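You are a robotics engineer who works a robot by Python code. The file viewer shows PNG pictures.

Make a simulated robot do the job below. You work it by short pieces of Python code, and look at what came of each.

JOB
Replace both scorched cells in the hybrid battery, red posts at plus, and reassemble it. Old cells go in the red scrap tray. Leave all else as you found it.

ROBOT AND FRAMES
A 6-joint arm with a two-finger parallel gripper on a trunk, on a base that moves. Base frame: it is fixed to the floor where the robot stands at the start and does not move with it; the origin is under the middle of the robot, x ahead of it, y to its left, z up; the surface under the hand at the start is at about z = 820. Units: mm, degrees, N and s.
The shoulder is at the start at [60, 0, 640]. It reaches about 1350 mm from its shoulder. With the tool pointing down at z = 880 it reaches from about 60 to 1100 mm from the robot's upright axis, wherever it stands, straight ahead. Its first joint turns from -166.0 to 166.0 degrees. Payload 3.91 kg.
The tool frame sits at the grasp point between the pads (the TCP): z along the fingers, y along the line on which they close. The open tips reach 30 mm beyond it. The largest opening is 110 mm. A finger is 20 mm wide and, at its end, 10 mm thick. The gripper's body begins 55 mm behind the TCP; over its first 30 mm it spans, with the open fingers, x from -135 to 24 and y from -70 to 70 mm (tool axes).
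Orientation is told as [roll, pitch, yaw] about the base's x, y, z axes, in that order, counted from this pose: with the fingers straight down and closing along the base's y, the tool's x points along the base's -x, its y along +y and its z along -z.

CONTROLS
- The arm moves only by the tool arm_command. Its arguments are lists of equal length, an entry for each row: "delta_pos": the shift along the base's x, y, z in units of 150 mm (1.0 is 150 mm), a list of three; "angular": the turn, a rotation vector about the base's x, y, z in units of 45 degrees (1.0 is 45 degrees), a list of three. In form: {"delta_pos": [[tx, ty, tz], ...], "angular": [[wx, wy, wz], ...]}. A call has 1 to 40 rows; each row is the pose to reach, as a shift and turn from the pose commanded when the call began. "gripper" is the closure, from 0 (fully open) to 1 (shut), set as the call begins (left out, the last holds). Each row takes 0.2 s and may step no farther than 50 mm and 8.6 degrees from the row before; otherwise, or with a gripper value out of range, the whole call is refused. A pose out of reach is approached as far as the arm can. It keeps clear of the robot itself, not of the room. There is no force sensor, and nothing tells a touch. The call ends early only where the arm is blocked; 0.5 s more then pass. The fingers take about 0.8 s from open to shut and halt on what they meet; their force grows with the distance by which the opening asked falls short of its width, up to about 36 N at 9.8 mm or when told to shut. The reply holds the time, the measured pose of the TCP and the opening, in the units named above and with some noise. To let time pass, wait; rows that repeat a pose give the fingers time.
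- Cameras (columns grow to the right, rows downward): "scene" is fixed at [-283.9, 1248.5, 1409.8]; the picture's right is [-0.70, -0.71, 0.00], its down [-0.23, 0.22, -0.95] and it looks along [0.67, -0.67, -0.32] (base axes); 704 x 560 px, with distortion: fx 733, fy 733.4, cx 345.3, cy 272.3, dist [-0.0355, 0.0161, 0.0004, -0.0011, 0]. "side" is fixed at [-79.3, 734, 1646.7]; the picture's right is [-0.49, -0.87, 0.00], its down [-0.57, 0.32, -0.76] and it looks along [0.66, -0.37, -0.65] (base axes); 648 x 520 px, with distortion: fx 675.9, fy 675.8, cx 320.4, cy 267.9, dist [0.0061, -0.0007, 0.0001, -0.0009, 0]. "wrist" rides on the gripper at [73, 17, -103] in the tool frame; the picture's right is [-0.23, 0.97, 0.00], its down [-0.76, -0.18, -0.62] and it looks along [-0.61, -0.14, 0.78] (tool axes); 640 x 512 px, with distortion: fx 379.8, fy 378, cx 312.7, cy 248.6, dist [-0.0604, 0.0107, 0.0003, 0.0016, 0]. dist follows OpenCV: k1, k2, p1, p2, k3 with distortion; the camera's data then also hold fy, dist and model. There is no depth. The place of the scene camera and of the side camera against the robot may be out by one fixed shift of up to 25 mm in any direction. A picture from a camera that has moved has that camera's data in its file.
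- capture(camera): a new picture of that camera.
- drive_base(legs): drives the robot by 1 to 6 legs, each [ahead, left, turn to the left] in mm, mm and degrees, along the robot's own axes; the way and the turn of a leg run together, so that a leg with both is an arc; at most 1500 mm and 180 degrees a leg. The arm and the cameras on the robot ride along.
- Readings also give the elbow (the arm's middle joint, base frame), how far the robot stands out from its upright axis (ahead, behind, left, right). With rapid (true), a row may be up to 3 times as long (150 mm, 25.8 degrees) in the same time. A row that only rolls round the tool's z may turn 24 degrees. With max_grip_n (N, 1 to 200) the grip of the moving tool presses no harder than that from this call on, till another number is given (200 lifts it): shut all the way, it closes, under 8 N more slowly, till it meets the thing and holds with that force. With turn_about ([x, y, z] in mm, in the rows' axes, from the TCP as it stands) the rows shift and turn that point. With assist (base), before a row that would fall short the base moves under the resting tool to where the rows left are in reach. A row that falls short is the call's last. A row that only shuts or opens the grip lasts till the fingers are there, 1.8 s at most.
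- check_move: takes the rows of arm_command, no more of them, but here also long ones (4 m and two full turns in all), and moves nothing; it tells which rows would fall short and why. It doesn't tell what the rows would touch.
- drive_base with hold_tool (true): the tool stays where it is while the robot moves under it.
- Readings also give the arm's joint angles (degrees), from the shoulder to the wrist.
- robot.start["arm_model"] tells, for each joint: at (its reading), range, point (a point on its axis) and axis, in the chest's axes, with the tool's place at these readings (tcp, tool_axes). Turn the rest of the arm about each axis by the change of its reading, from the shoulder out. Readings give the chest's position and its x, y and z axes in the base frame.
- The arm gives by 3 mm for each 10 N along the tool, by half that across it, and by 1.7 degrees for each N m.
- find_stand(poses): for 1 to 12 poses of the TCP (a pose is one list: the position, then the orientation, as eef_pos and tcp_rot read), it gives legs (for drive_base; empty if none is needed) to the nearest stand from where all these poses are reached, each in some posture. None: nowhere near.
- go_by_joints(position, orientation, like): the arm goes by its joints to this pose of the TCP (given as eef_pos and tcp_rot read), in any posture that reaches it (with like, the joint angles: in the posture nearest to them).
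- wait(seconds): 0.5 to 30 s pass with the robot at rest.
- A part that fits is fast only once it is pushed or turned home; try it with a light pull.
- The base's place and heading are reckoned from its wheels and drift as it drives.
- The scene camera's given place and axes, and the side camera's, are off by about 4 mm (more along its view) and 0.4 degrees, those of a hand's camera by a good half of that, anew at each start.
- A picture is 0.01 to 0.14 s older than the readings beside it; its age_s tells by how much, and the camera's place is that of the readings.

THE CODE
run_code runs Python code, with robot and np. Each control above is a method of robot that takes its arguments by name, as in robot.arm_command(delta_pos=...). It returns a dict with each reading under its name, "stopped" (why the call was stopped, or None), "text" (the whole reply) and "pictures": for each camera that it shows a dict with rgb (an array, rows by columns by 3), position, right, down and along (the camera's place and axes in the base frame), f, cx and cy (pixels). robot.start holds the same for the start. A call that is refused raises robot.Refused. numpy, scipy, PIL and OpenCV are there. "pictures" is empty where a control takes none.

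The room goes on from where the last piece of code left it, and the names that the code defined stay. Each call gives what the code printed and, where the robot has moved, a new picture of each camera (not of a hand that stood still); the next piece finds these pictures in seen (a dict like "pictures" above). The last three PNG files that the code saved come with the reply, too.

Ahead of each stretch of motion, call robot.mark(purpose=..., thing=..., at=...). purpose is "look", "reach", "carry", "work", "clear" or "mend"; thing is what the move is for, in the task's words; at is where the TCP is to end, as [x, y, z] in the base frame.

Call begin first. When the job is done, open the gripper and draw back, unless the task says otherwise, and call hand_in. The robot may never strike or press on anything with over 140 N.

Request:
begin()

```text
The code runs in /workdir/runs/start0.
clock: 0.0
eef_pos: [575.3, 38.2, 1191.1]
tcp_rot: [0.0, 0.0, 0.1]
finger_gap: 109.7
joint angles: [-4.2, -5.6, 0.0, 83.1, 0.0, 102.4, 4.2]
elbow: [46.3, 0.0, 1235.7]
robot x, y, heading: [2.5, 3.0, -0.0]
stands out: [711.0, 305.0, 305.0, 305.0]
chest position: [62.0, 0.4, 638.8]
chest axes: [[1.0, 0.0, -0.0025], [0.0, 1.0, -0.0001], [0.0025, 0.0001, 1.0]]
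at 0 s; pictures: scene, wrist, side
```

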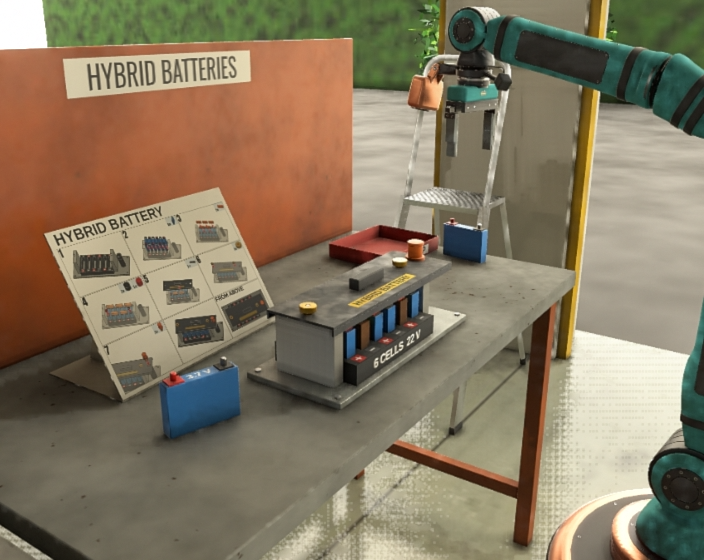

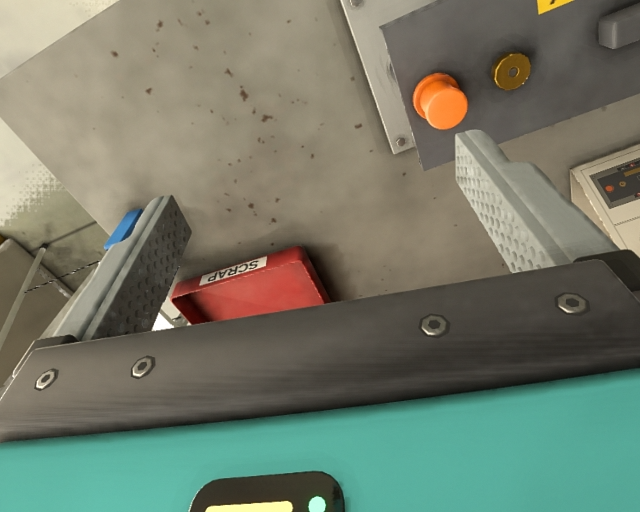

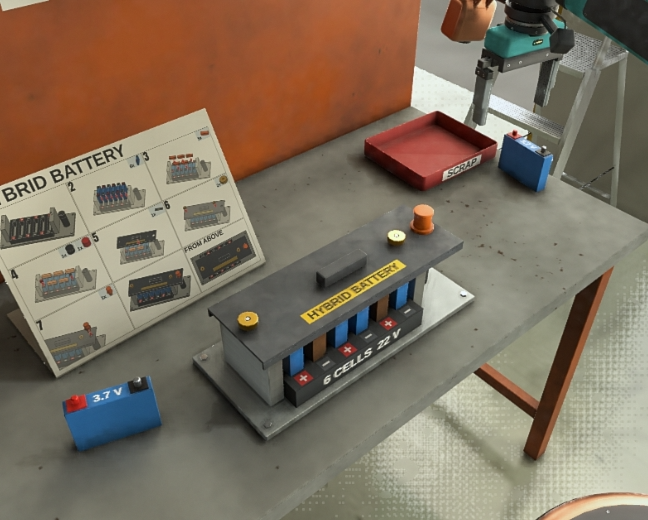

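```python
import cv2, os
from PIL import Image
print(robot.start.keys())
print(robot.start['text'])
print(robot.start['arm_model'])
P=robot.start['pictures']
for k,v in P.items():
    print(k,{a:b for a,b in v.items() if a!='rgb'})
def crop(img,box,s,name):
    x0,y0,x1,y1=box
    im=Image.fromarray(np.asarray(img)[y0:y1,x0:x1].astype(np.uint8)).resize(((x1-x0)*s,(y1-y0)*s),Image.BICUBIC)
    im.save(name)
crop(P['scene']['rgb'],(35,180,285,410),5,'a.png')
crop(P['side']['rgb'],(0,100,275,385),4,'b.png')
crop(P['side']['rgb'],(180,185,490,450),4,'c.png')
```

```text
dict_keys(['stopped', 'text', 'clock', 'eef_pos', 'tcp_rot', 'finger_gap', 'joint angles', 'elbow', 'robot x, y, heading', 'stands out', 'chest position', 'chest axes', 'pictures', 'arm_model'])
clock: 0.0
eef_pos: [575.3, 38.2, 1191.1]
tcp_rot: [0.0, 0.0, 0.1]
finger_gap: 109.7
joint angles: [-4.2, -5.6, 0.0, 83.1, 0.0, 102.4, 4.2]
elbow: [46.3, 0.0, 1235.7]
robot x, y, heading: [2.5, 3.0, -0.0]
stands out: [711.0, 305.0, 305.0, 305.0]
chest position: [62.0, 0.4, 638.8]
chest axes: [[1.0, 0.0, -0.0025], [0.0, 1.0, -0.0001], [0.0025, 0.0001, 1.0]]
{'at': [-4.21, -5.58, 0.0, 83.08, -0.02, 102.36, 4.18], 'range': [[-164.0, 164.0], [-84.0, 118.0], [0.0, 0.0], [2.0, 147.0], [-164.0, 164.0], [-115.0, 115.0], [-172.0, 172.0]], 'point': [[-1.2, -0.1, -149.3], [-1.6, -0.1, 0.7], [-19.3, -1.4, 177.6], [-14.7, -1.0, 595.1], [145.6, 10.8, 678.6], [507.7, 37.5, 760.0], [508.1, 37.5, 690.0]], 'axis': [[0.0025, 0.0001, -1.0], [-0.0735, 0.9973, -0.0001], [0.0, 0.0, 0.0], [-0.0735, 0.9973, -0.0001], [0.9731, 0.0717, 0.2188], [-0.0734, 0.9973, -0.0004], [0.0049, -0.0001, -1.0]], 'slides': [False, False, False, False, False, False, False], 'tcp': [508.7, 37.5, 555.0], 'tool_axes': [[-1.0, -0.0005, -0.0049], [-0.0005, 1.0, -0.0001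], [0.0049, -0.0001, -1.0]]}
scene {'position': array([-283.9, 1248.5, 1409.8]), 'right': array([-0.7037, -0.7105,  0.    ]), 'down': array([-0.2259,  0.2237, -0.9481]), 'along': array([ 0.6737, -0.6672, -0.3179]), 'f': 733.0, 'cx': 345.3, 'cy': 272.3, 'fy': 733.4, 'dist': array([-0.0355,  0.0161,  0.0004, -0.0011,  0.    ]), 'model': 'radial', 'age_s': 0.04}
wrist {'position': array([ 501.7,   54.8, 1295.3]), 'right': array([ 0.2265,  0.974 , -0.0026]), 'down': array([ 0.7622, -0.1756,  0.6231]), 'along': array([ 0.6064, -0.1431, -0.7822]), 'f': 379.8, 'cx': 312.7, 'cy': 248.6, 'fy': 378.0, 'dist': array([-0.0604,  0.0107,  0.0003,  0.0016,  0.    ]), 'model': 'radial', 'age_s': 0.047}
side {'position': array([ -79.3,  734. , 1646.7]), 'right': array([-0.4917, -0.8708,  0.    ]), 'down': array([-0.5681,  0.3207, -0.7579]), 'along': array([ 0.66  , -0.3726, -0.6523]), 'f': 675.9, 'cx': 320.4, 'cy': 267.9, 'fy': 675.8, 'dist': array([ 0.0061, -0.0007,  0.0001, -0.0009,  0.    ]), 'model': 'radial', 'age_s': 0.03}
at 0 s; pictures: a.png, b.png, c.png
```

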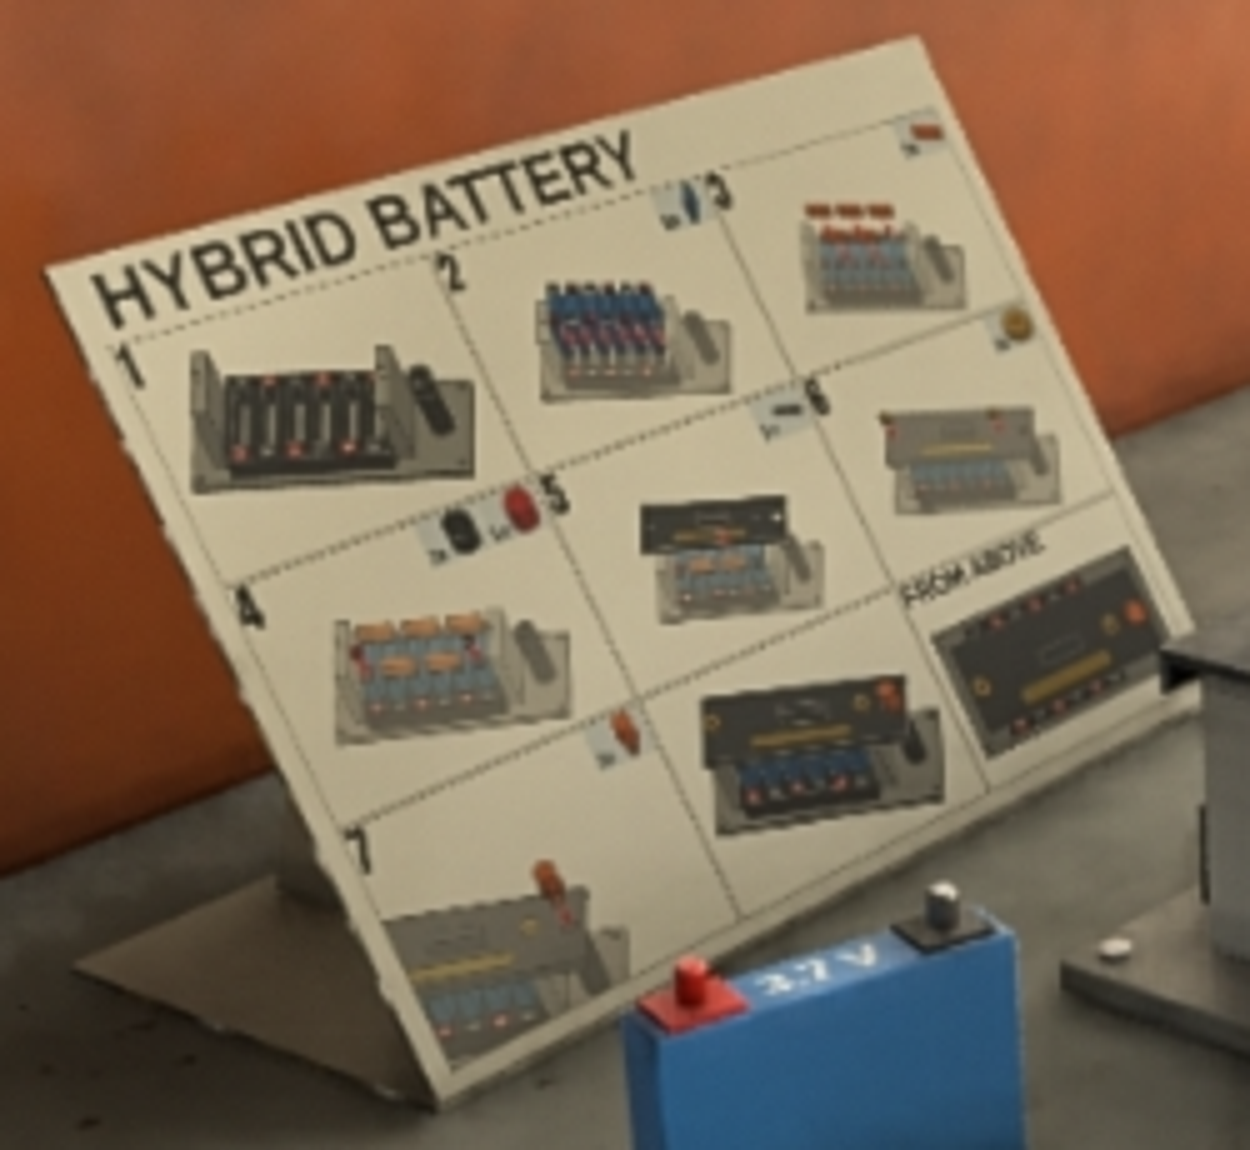

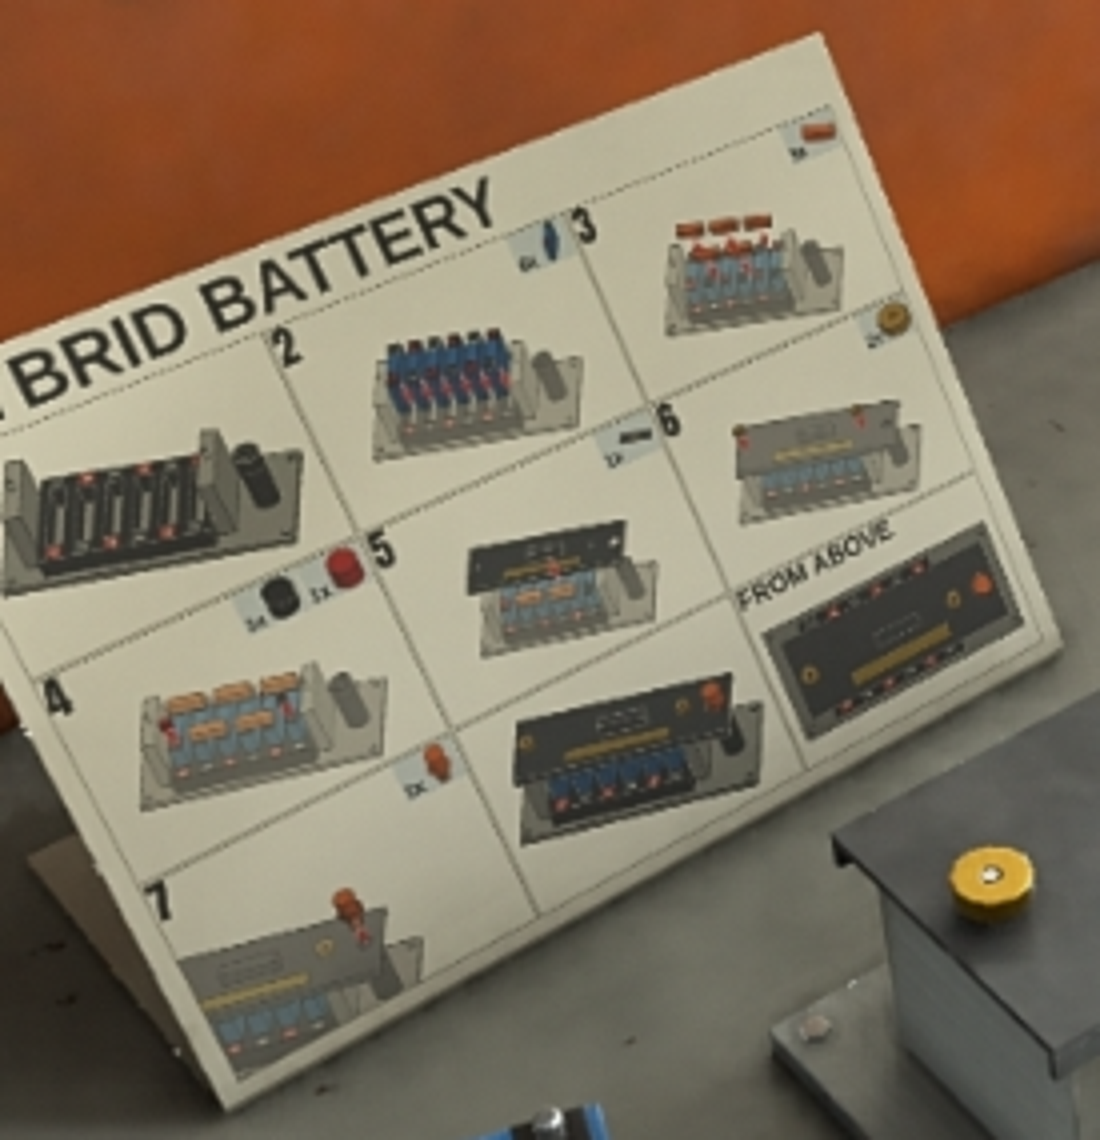

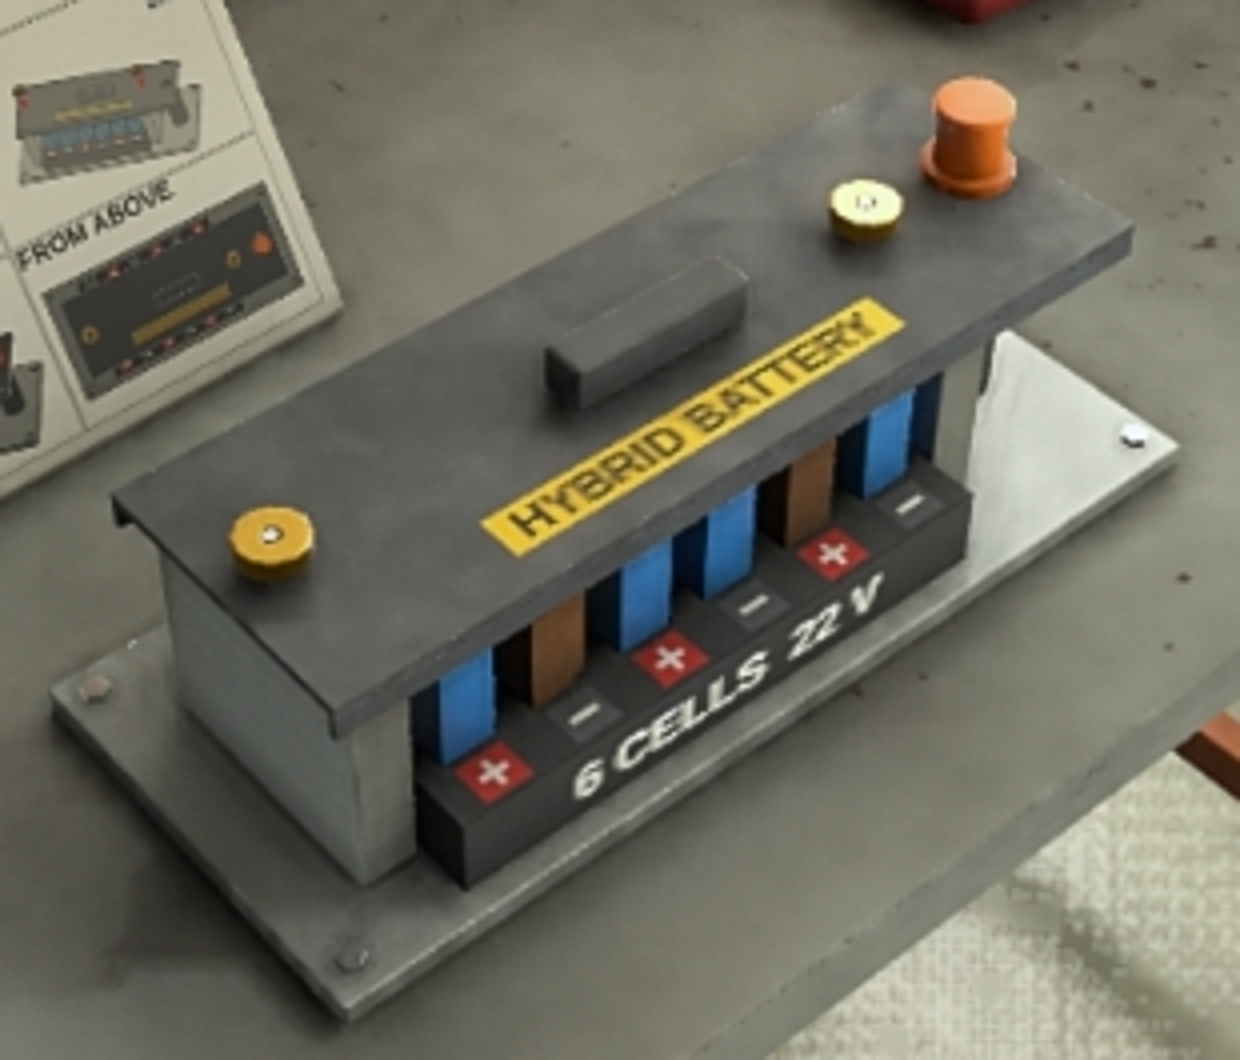

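```python
from scipy.spatial.transform import Rotation as Rot
from scipy.optimize import least_squares
def Kd(c):
    return np.array([[c['f'],0,c['cx']],[0,c.get('fy',c['f']),c['cy']],[0,0,1.]]), np.array(c.get('dist',[0]*5),float)
def Rc(c):
    R=np.array([c['right'],c['down'],c['along']],float)
    U,_,Vt=np.linalg.svd(R); return U@Vt
def ray(c,uv):
    K,d=Kd(c)
    p=cv2.undistortPointsIter(np.array([[uv]],float),K,d,None,None,(3,50,1e-9))[0,0]
    v=Rc(c).T@np.array([p[0],p[1],1.]); return np.array(c['position'],float), v/np.linalg.norm(v)
def onz(c,uv,z):
    o,v=ray(c,uv); return o+v*(z-o[2])/v[2]
def proj(c,X):
    K,d=Kd(c); X=np.atleast_2d(np.array(X,float))
    Xc=(X-np.array(c['position']))@Rc(c).T
    return cv2.projectPoints(Xc,np.zeros(3),np.zeros(3),K,d)[0][:,0].squeeze()
def tri(*obs):
    A=np.zeros((3,3));b=np.zeros(3);rs=[]
    for c,uv in obs:
        o,v=ray(c,uv);M=np.eye(3)-np.outer(v,v);A+=M;b+=M@o;rs.append((o,M))
    X=np.linalg.solve(A,b)
    return X,[round(float(np.linalg.norm(M@(X-o))),1) for o,M in rs]
def avg(cam,n=8):
    L=[robot.capture(camera=cam)['pictures'][cam] for i in range(n)]
    c=dict(L[-1]); c['rgb']=np.mean([l['rgb'].astype(float) for l in L],0).round().astype(np.uint8)
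    for k in ['position','right','down','along']:
        c[k]=np.mean([l[k] for l in L],0)
    return c
from PIL import ImageDraw
def zoom(c,box,s,name,pts=None,step=10,gamma=1.0):
    img=c['rgb'] if isinstance(c,dict) else c
    x0,y0,x1,y1=[int(b) for b in box]
    x0=max(x0,0);y0=max(y0,0);x1=min(x1,img.shape[1]);y1=min(y1,img.shape[0])
    a=img[y0:y1,x0:x1].astype(float)
    a=(255*(a/255)**gamma).astype(np.uint8)
    im=Image.fromarray(a).resize(((x1-x0)*s,(y1-y0)*s),Image.BICUBIC)
    d=ImageDraw.Draw(im)
    for x in range((x0//step+1)*step,x1,step):
        X=(x-x0+.5)*s; d.line([X,0,X,6],fill=(255,255,0)); 
        if x%(2*step)==0: d.text((X-8,8),str(x),fill=(255,255,0))
    for y in range((y0//step+1)*step,y1,step):
        Y=(y-y0+.5)*s; d.line([0,Y,6,Y],fill=(255,255,0)); 
        if y%(2*step)==0: d.text((8,Y-5),str(y),fill=(255,255,0))
    if pts is not None:
        for p in np.atleast_2d(pts):
            X=(p[0]-x0+.5)*s;Y=(p[1]-y0+.5)*s
            d.line([X-4,Y,X+4,Y],fill=(0,255,0));d.line([X,Y-4,X,Y+4],fill=(0,255,0))
    im.save(name); return im
np.set_printoptions(precision=2,suppress=True,linewidth=150)
S0=avg('scene');D0=avg('side');W0=avg('wrist')
print(W0['position'],W0['along'])
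r=robot.capture(camera='wrist');print(r['text'])
zoom(S0,(240,225,490,415),5,'a.png')
zoom(W0,(330,0,640,200),4,'b.png')
zoom(D0,(350,100,570,260),5,'c.png')
```

```text
[ 501.7   54.8 1295.3] [ 0.61 -0.14 -0.78]
taken
at 0 s; pictures: a.png, b.png, c.png
```

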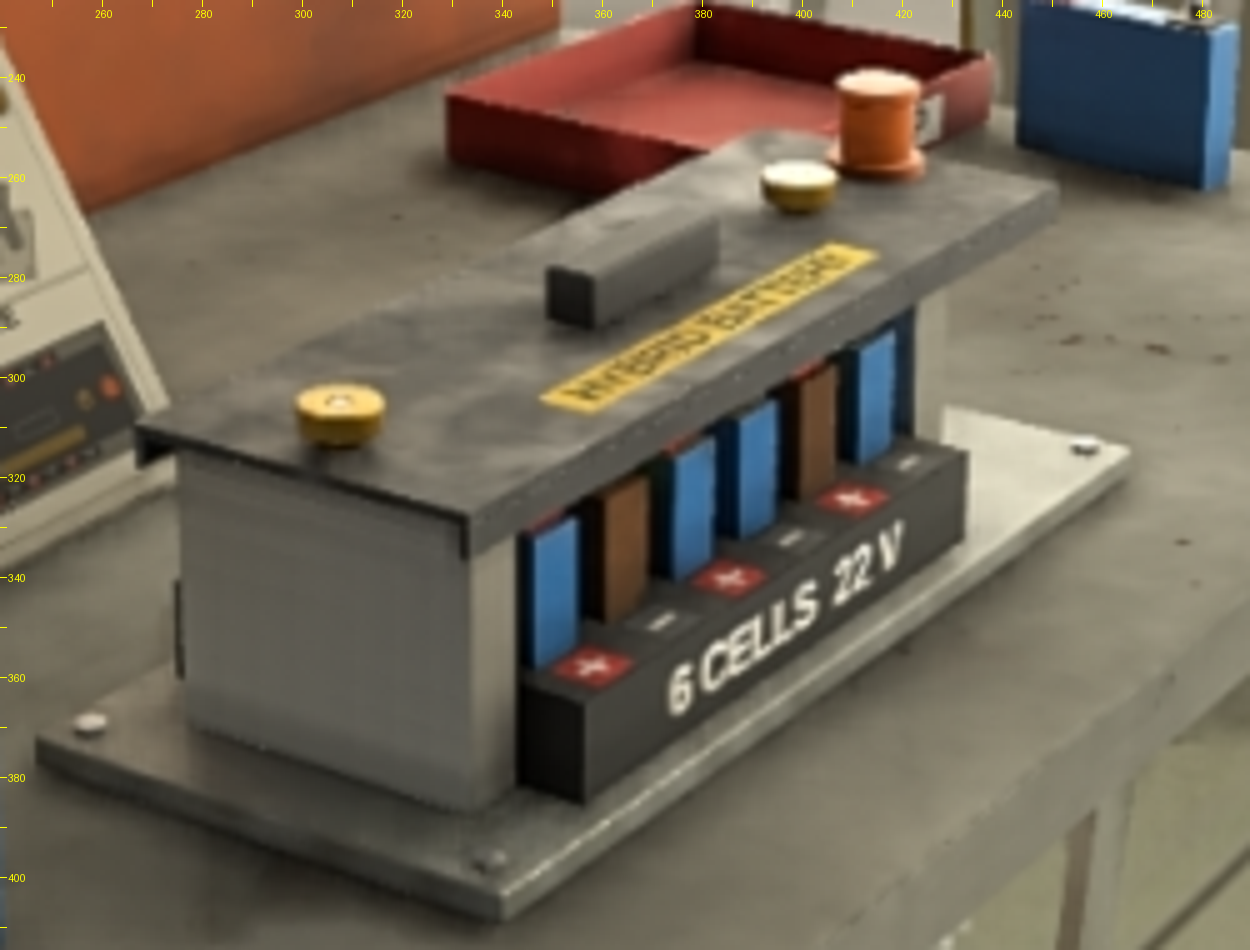

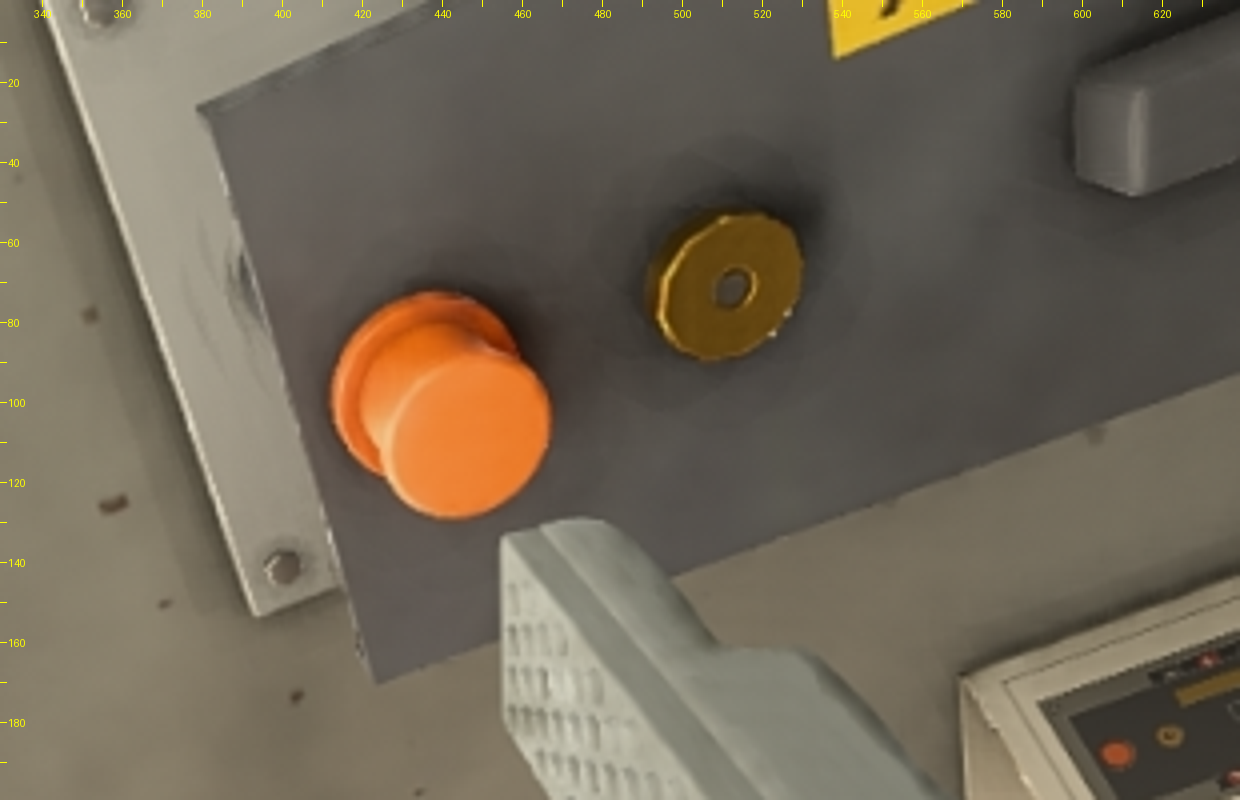

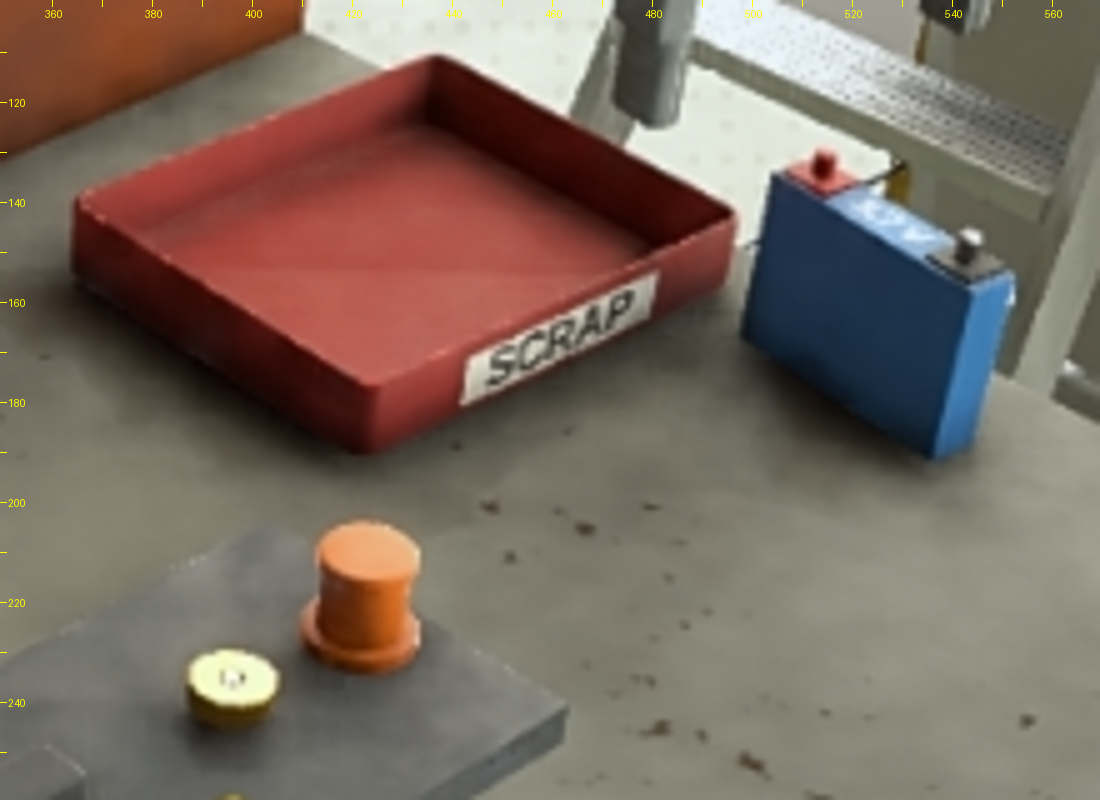

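```python
zoom(D0,(180,185,490,450),4,'a.png')
zoom(D0,(50,360,180,460),7,'b.png')
zoom(W0,(80,180,350,340),4,'c.png')
```

```text
at 0 s; pictures: a.png, b.png, c.png
```

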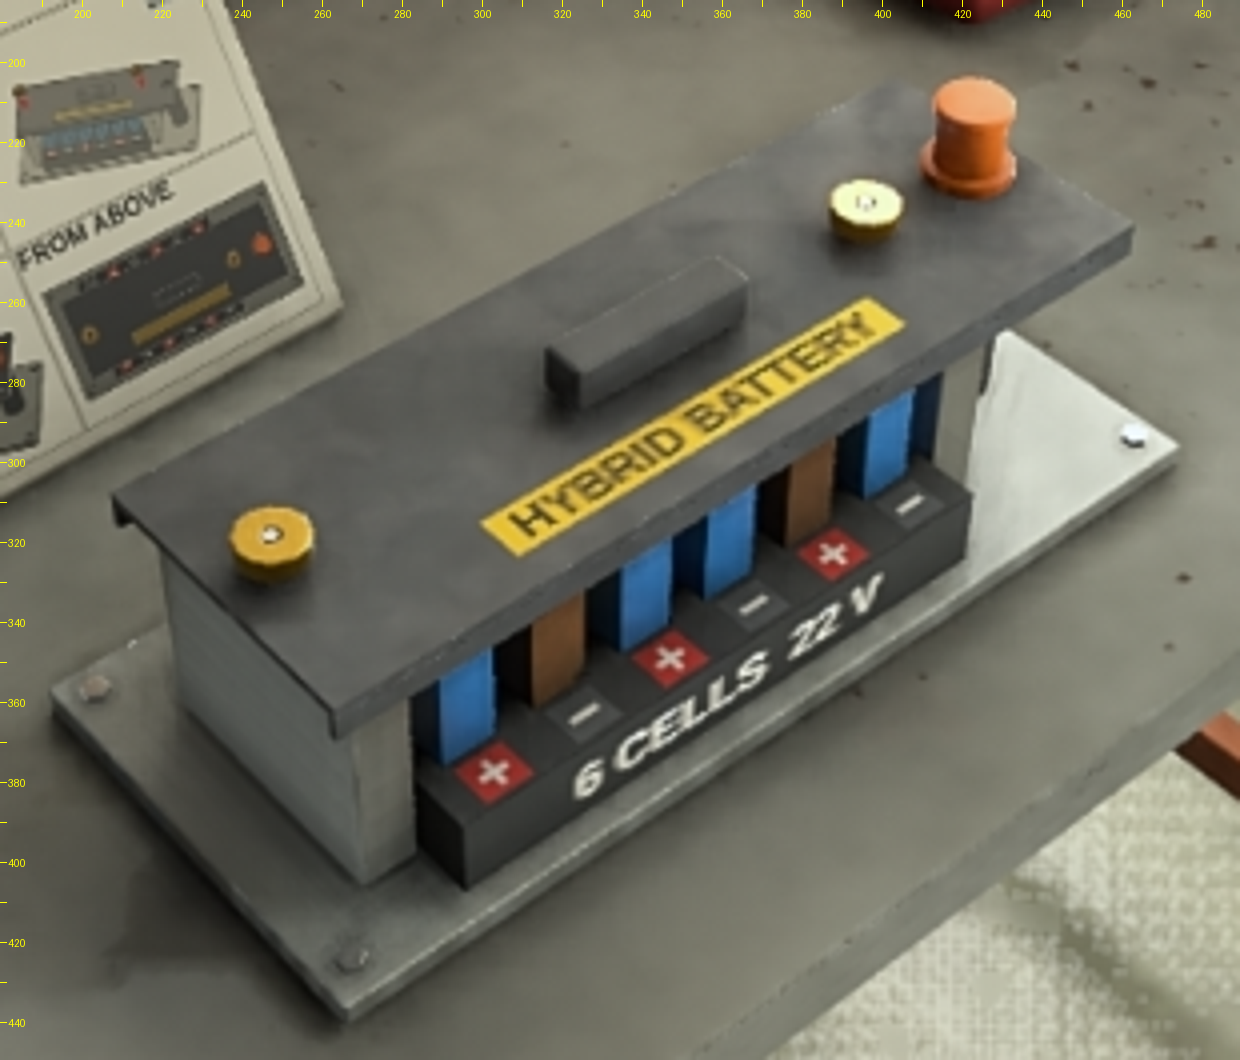

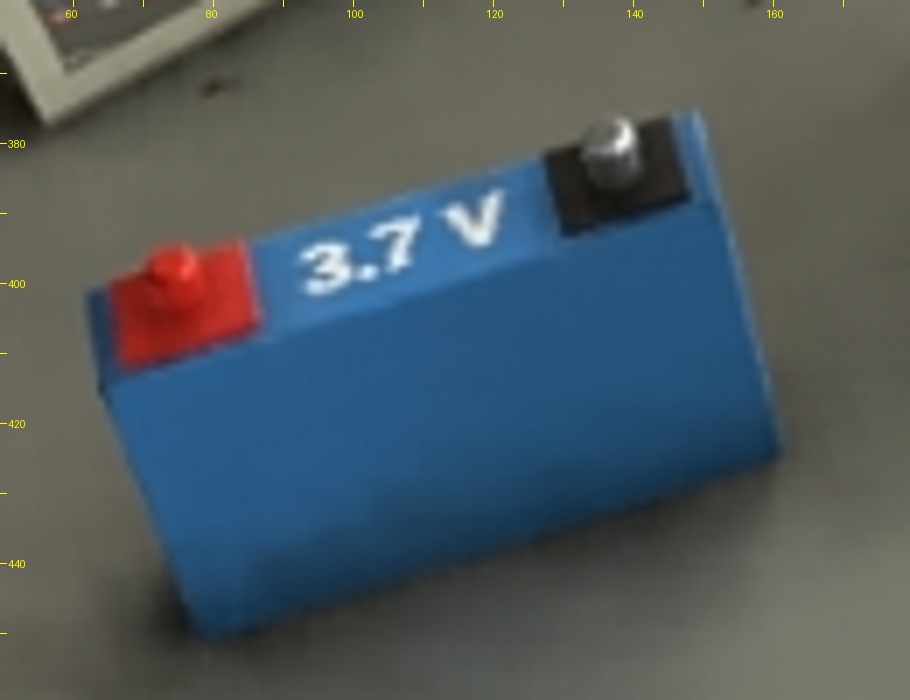

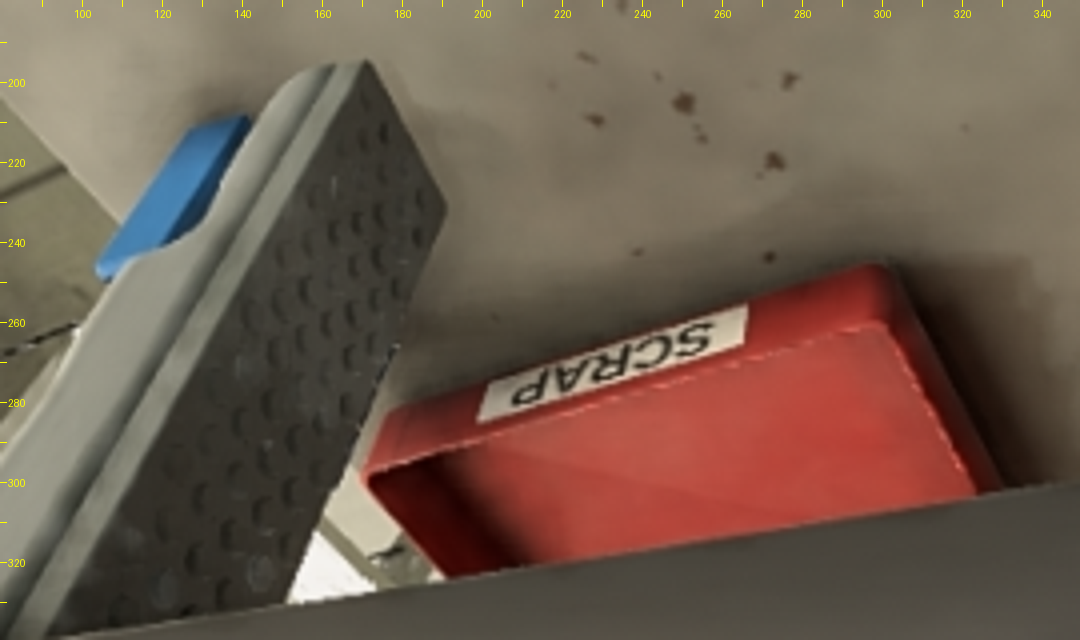

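```python
zoom(S0,(150,345,260,445),8,'a.png')
zoom(S0,(420,60,530,275),5,'b.png')
zoom(D0,(450,0,600,135),6,'c.png')
```

```text
at 0 s; pictures: a.png, b.png, c.png
```

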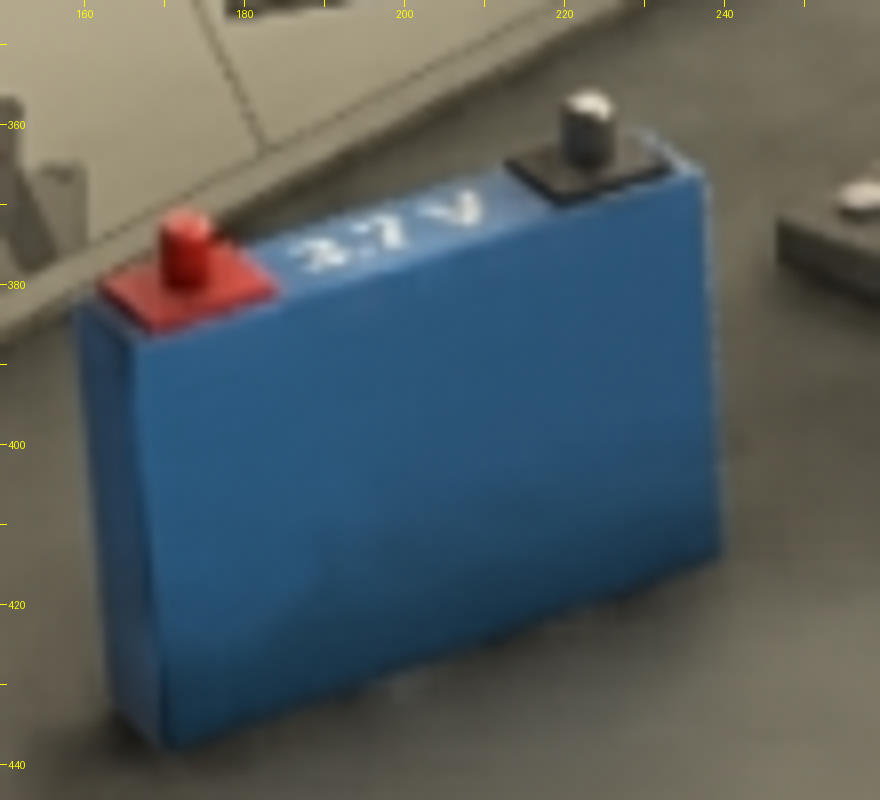

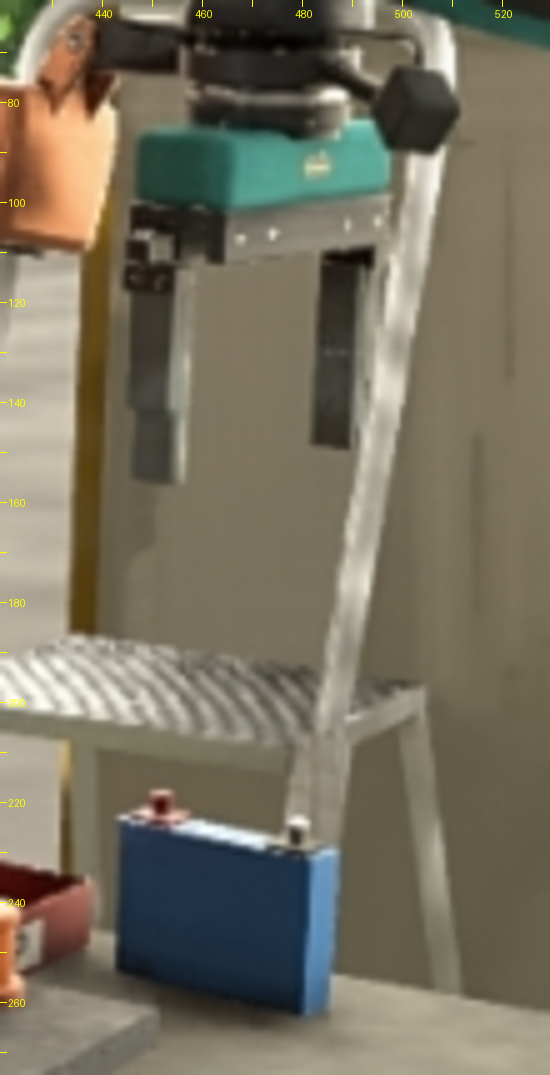

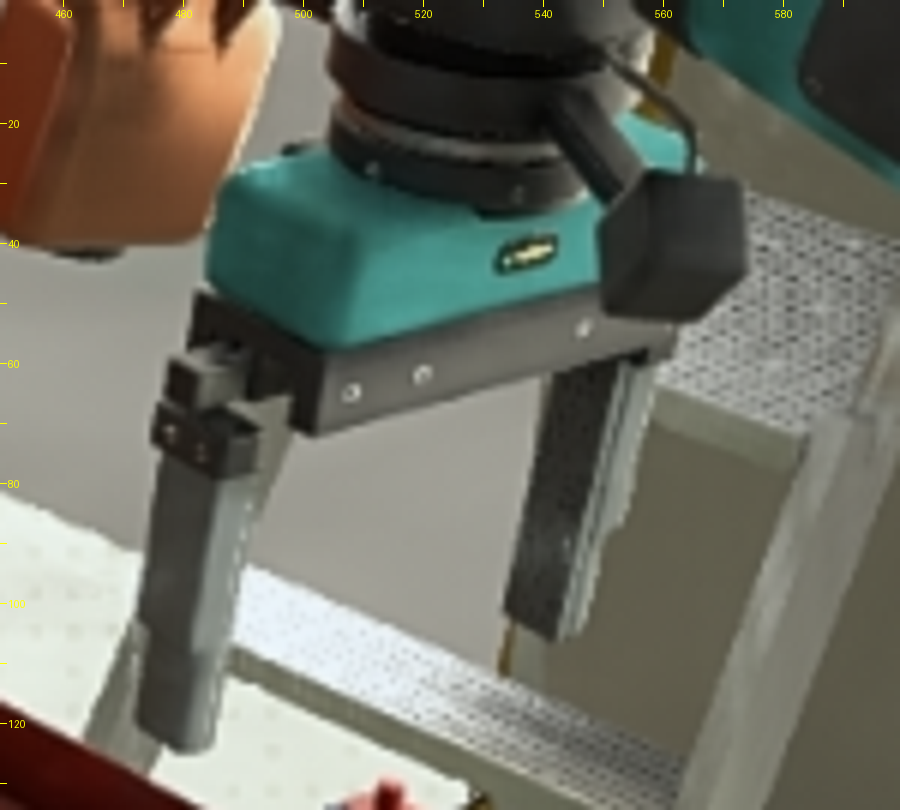

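```python
def Z(x0,y0,s): return lambda X,Y:(x0+X/s-.5,y0+Y/s-.5)
zs=Z(240,225,5);zd=Z(180,185,4);zw=Z(330,0,4);zw2=Z(80,180,4);zd2=Z(350,100,5)
zs3=Z(150,345,8);zd3=Z(50,360,7);zs4=Z(420,60,5);zd4=Z(450,0,6)
OBS={
'plug':dict(S=zs(879,83),D=zd(974,101),W0=zw(467,436)),
'nutR':dict(S=zs(799,174),D=zd(866,202),W0=zw(733,287)),
'nutL':dict(S=zs(340,402),D=zd(271,534)),
'cFL':dict(S=zs(469,516),D=zd(333,711)),
'cFR':dict(S=zs(1058,184),D=zd(1133,227),W0=zw(210,116)),
'cBL':dict(S=zs(136,425),D=zd(112,494)),
'lLB':dict(S=zs(540,398),D=zd(480,523)),
'lLF':dict(S=zs(587,414),D=zd(519,556)),
'lRB':dict(S=zs(835,242),D=zd(868,297),W0=zw(836,59)),
'lRF':dict(S=zs(880,256),D=zd(907,323)),
'm1':dict(S=zs(593,666),D=zd(494,772)),
'm2':dict(S=zs(661,621),D=zd(584,713)),
'm3':dict(S=zs(729,577),D=zd(670,658)),
'm4':dict(S=zs(791,538),D=zd(753,605)),
'm5':dict(S=zs(853,498),D=zd(833,553)),
'm6':dict(S=zs(909,463),D=zd(910,504)),
'bBL':dict(S=zs(90,721),D=zd(95,686)),
'bFL':dict(S=zs(488,857),D=zd(352,957)),
'bFR':dict(S=zs(1084,444),D=zd(1133,433),W0=zw(98,10)),
'tFL':dict(D=zd2(372,385),W0=zw2(882,322)),
'tFR':dict(S=zs(990,55),D=zd2(737,213),W0=zw2(366,476)),
'tBL':dict(S=zs(447,95),D=zd2(76,200)),
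'Ared':dict(S=zs3(186,222),D=zd3(172,260)),
'Ablk':dict(S=zs3(589,102),D=zd3(610,132)),
'Abot1':dict(S=zs3(168,755),D=zd3(200,645)),
'Abot2':dict(S=zs3(723,555),D=zd3(783,457)),
'Atop1':dict(S=zs3(137,343),D=zd3(102,388)),
'Atop2':dict(S=zs3(706,175),D=zd3(716,203)),
'Bred':dict(S=zs4(161,794),D=zd2(824,154)),
'Bblk':dict(S=zs4(298,821),D=zd2(969,236)),
'Bbot':dict(S=zs4(303,1014),D=zd2(935,461)),
'Btop':dict(S=zs4(308,852),D=zd2(972,292)),
'spot1':dict(D=zd2(584,528),W0=zw2(683,103)),
'spot2':dict(D=zd2(489,507),W0=zw2(774,161)),
'spot3':dict(D=zd2(510,557),W0=zw2(790,80)),
}
CAM=dict(S=S0,D=D0,W0=W0)
for k,o in OBS.items():
    X,e=tri(*[(CAM[c],uv) for c,uv in o.items()])
    X2=tri(*[(CAM[c],uv) for c,uv in o.items() if c!='W0'])[0] if 'S' in o else None
    print(k,X,e,X2)
T=np.array(robot.start['eef_pos'])
tips=[T+[sx*10,sy*55,-30] for sx in(-1,1) for sy in (-1,1)]
print(proj(S0,tips),proj(D0,tips),proj(W0,tips))
zoom(S0,(430,100,510,170),10,'a.png',proj(S0,tips))
zoom(D0,(450,40,600,135),6,'b.png',proj(D0,tips))
zoom(W0,(120,100,540,260),3,'c.png',proj(W0,tips))
```

```text
plug [626.77 139.54 993.53] [6.6, 1.6, 7.1] [624.33 146.57 998.5 ]
nutR [615.82 199.7  970.9 ] [6.8, 0.8, 6.9] [615.39 204.26 974.63]
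nutL [565.12 491.99 970.3 ] [3.2, 3.2] [565.12 491.99 970.3 ]
cFL [491.76 503.63 955.12] [2.8, 2.8] [491.76 503.63 955.12]
cFR [563.63 100.76 957.08] [6.0, 2.3, 6.2] [560.76 108.8  961.84]
cBL [627.92 528.49 954.5 ] [3.3, 3.3] [627.92 528.49 954.5 ]
lLB [544.29 419.34 958.04] [2.9, 2.9] [544.29 419.34 958.04]
lLF [525.76 414.2  955.53] [3.7, 3.7] [525.76 414.2  955.53]
lRB [578.8  222.22 957.25] [5.6, 1.4, 5.8] [577.04 227.58 961.48]
lRF [559.6  221.03 958.37] [2.8, 2.8] [559.6  221.03 958.37]
m1 [498.17 439.91 879.65] [2.9, 2.9] [498.17 439.91 879.65]
m2 [506.82 397.12 879.66] [3.0, 3.0] [506.82 397.12 879.66]
m3 [513.06 355.61 881.52] [2.8, 2.8] [513.06 355.61 881.52]
m4 [521.26 312.97 881.16] [2.9, 2.9] [521.26 312.97 881.16]
m5 [527.95 270.95 882.79] [2.6, 2.6] [527.95 270.95 882.79]
m6 [536.35 228.02 882.18] [2.7, 2.7] [536.35 228.02 882.18]
bBL [641.29 543.01 844.47] [3.3, 3.3] [641.29 543.01 844.47]
bFL [475.54 511.03 842.82] [3.1, 3.1] [475.54 511.03 842.82]
bFR [552.15  89.98 845.3 ] [5.5, 2.2, 6.5] [551.09  96.32 849.07]
tFL [856.02 -46.25 865.35] [3.4, 3.4] None
tFR [ 882.51 -263.05  876.06] [6.6, 1.6, 7.0] [ 880.48 -255.48  879.86]
tBL [1046.57  -13.39  872.22] [3.6, 3.6] [1046.57  -13.39  872.22]
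Ared [586.78 740.39 925.03] [3.4, 3.4] [586.78 740.39 925.03]
Ablk [575.5  657.73 925.91] [3.5, 3.5] [575.5  657.73 925.91]
Abot1 [575.82 760.33 826.21] [3.0, 3.0] [575.82 760.33 826.21]
Abot2 [560.69 642.84 827.9 ] [3.2, 3.2] [560.69 642.84 827.9 ]
Atop1 [574.58 759.63 911.78] [3.3, 3.3] [574.58 759.63 911.78]
Atop2 [559.86 643.23 911.39] [2.7, 2.7] [559.86 643.23 911.39]
Bred [ 826.57 -243.13  939.09] [3.5, 3.5] [ 826.57 -243.13  939.09]
Bblk [ 745.14 -248.25  939.45] [2.7, 2.7] [ 745.14 -248.25  939.45]
Bbot [ 728.37 -239.94  842.93] [3.6, 3.6] [ 728.37 -239.94  842.93]
Btop [ 724.68 -231.36  930.  ] [4.2, 4.2] [ 724.68 -231.36  930.  ]
spot1 [769.8  -98.51 827.56] [4.6, 4.6] None
spot2 [803.1  -74.58 825.66] [4.4, 4.4] None
spot3 [768.76 -58.29 827.76] [4.0, 4.0] None
[[492.59 155.4 ]
 [460.12 161.93]
 [484.48 154.23]
 [451.89 160.65]] [[543.17 109.87]
 [486.47 127.6 ]
 [533.91 104.46]
 [477.58 121.74]] [[178.35 193.7 ]
 [454.54 135.38]
 [198.02 232.04]
 [454.87 182.18]]
at 0 s; pictures: a.png, b.png, c.png
```

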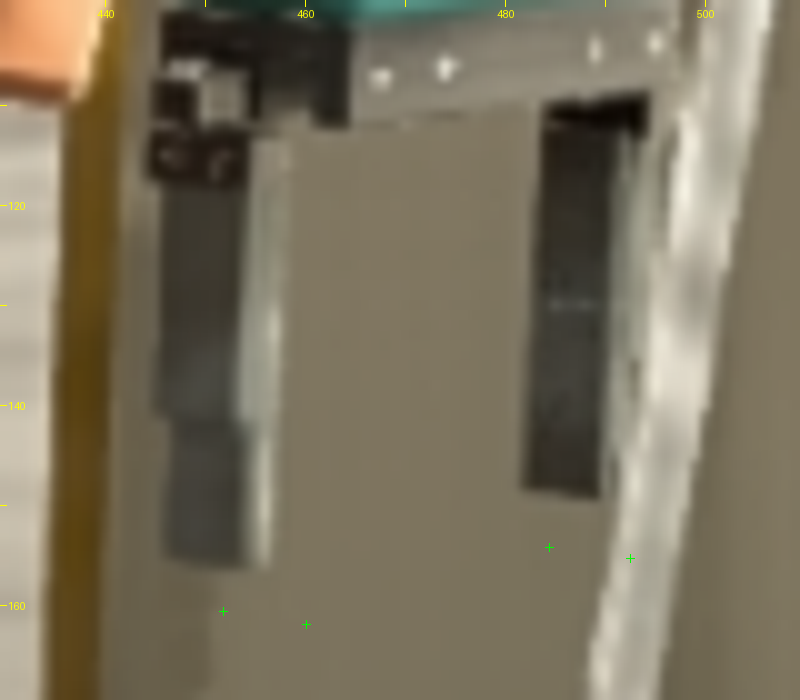

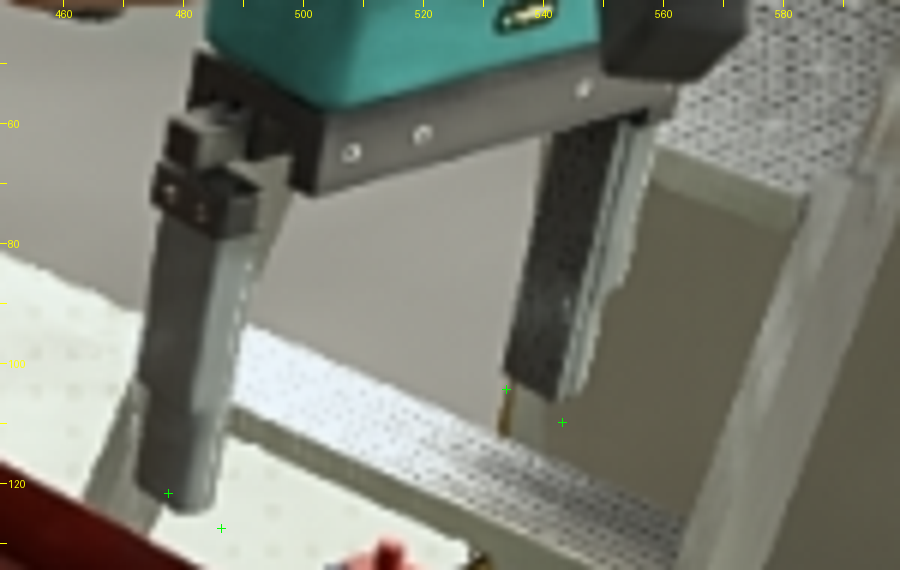

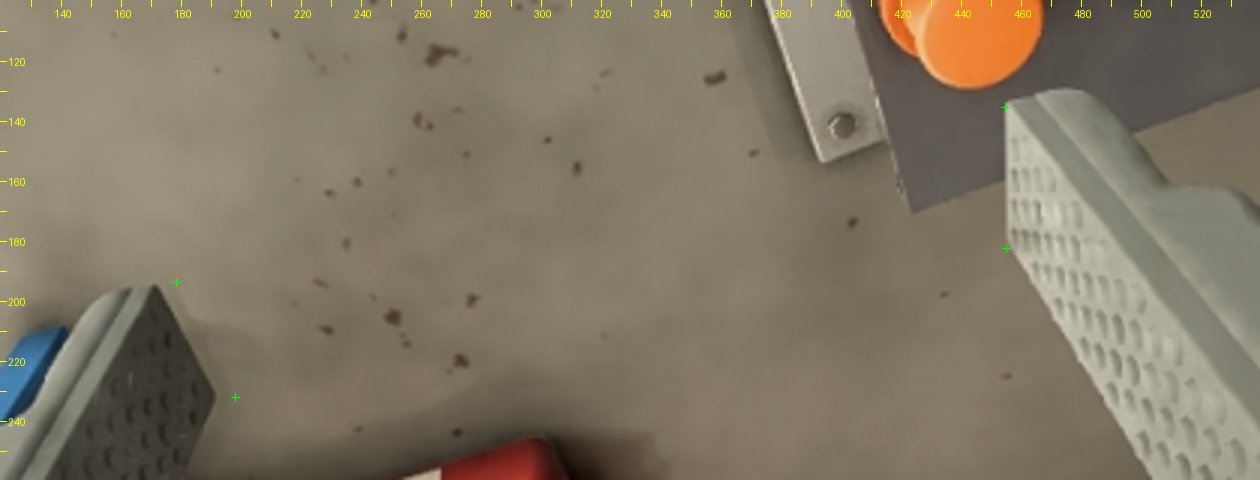

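```python
for i in range(3):
    r=robot.capture(camera='wrist');p=r['pictures']['wrist'];print(r.keys(),p['position'],p['along'],p['right'],p['age_s'])
F0=np.diag([-1.,1,-1])
def Rtool(rpy): return Rot.from_euler('xyz',rpy,degrees=True).as_matrix()@F0
Rt=Rtool(robot.start['tcp_rot'])
print('cam in tool',Rt.T@(W0['position']-T), Rc(W0)@Rt)
```

```text
dict_keys(['stopped', 'text', 'taken', 'pictures']) [ 501.7   54.8 1295.3] [ 0.61 -0.14 -0.78] [ 0.23  0.97 -0.  ] 0.047
dict_keys(['stopped', 'text', 'taken', 'pictures']) [ 501.7   54.8 1295.3] [ 0.61 -0.14 -0.78] [ 0.23  0.97 -0.  ] 0.047
dict_keys(['stopped', 'text', 'taken', 'pictures']) [ 501.7   54.8 1295.3] [ 0.61 -0.14 -0.78] [ 0.23  0.97 -0.  ] 0.047
cam in tool [  73.57   16.73 -104.2 ] [[-0.23  0.97  0.  ]
 [-0.76 -0.18 -0.62]
 [-0.61 -0.14  0.78]]
at 0 s; pictures: none, as the robot has not moved
```

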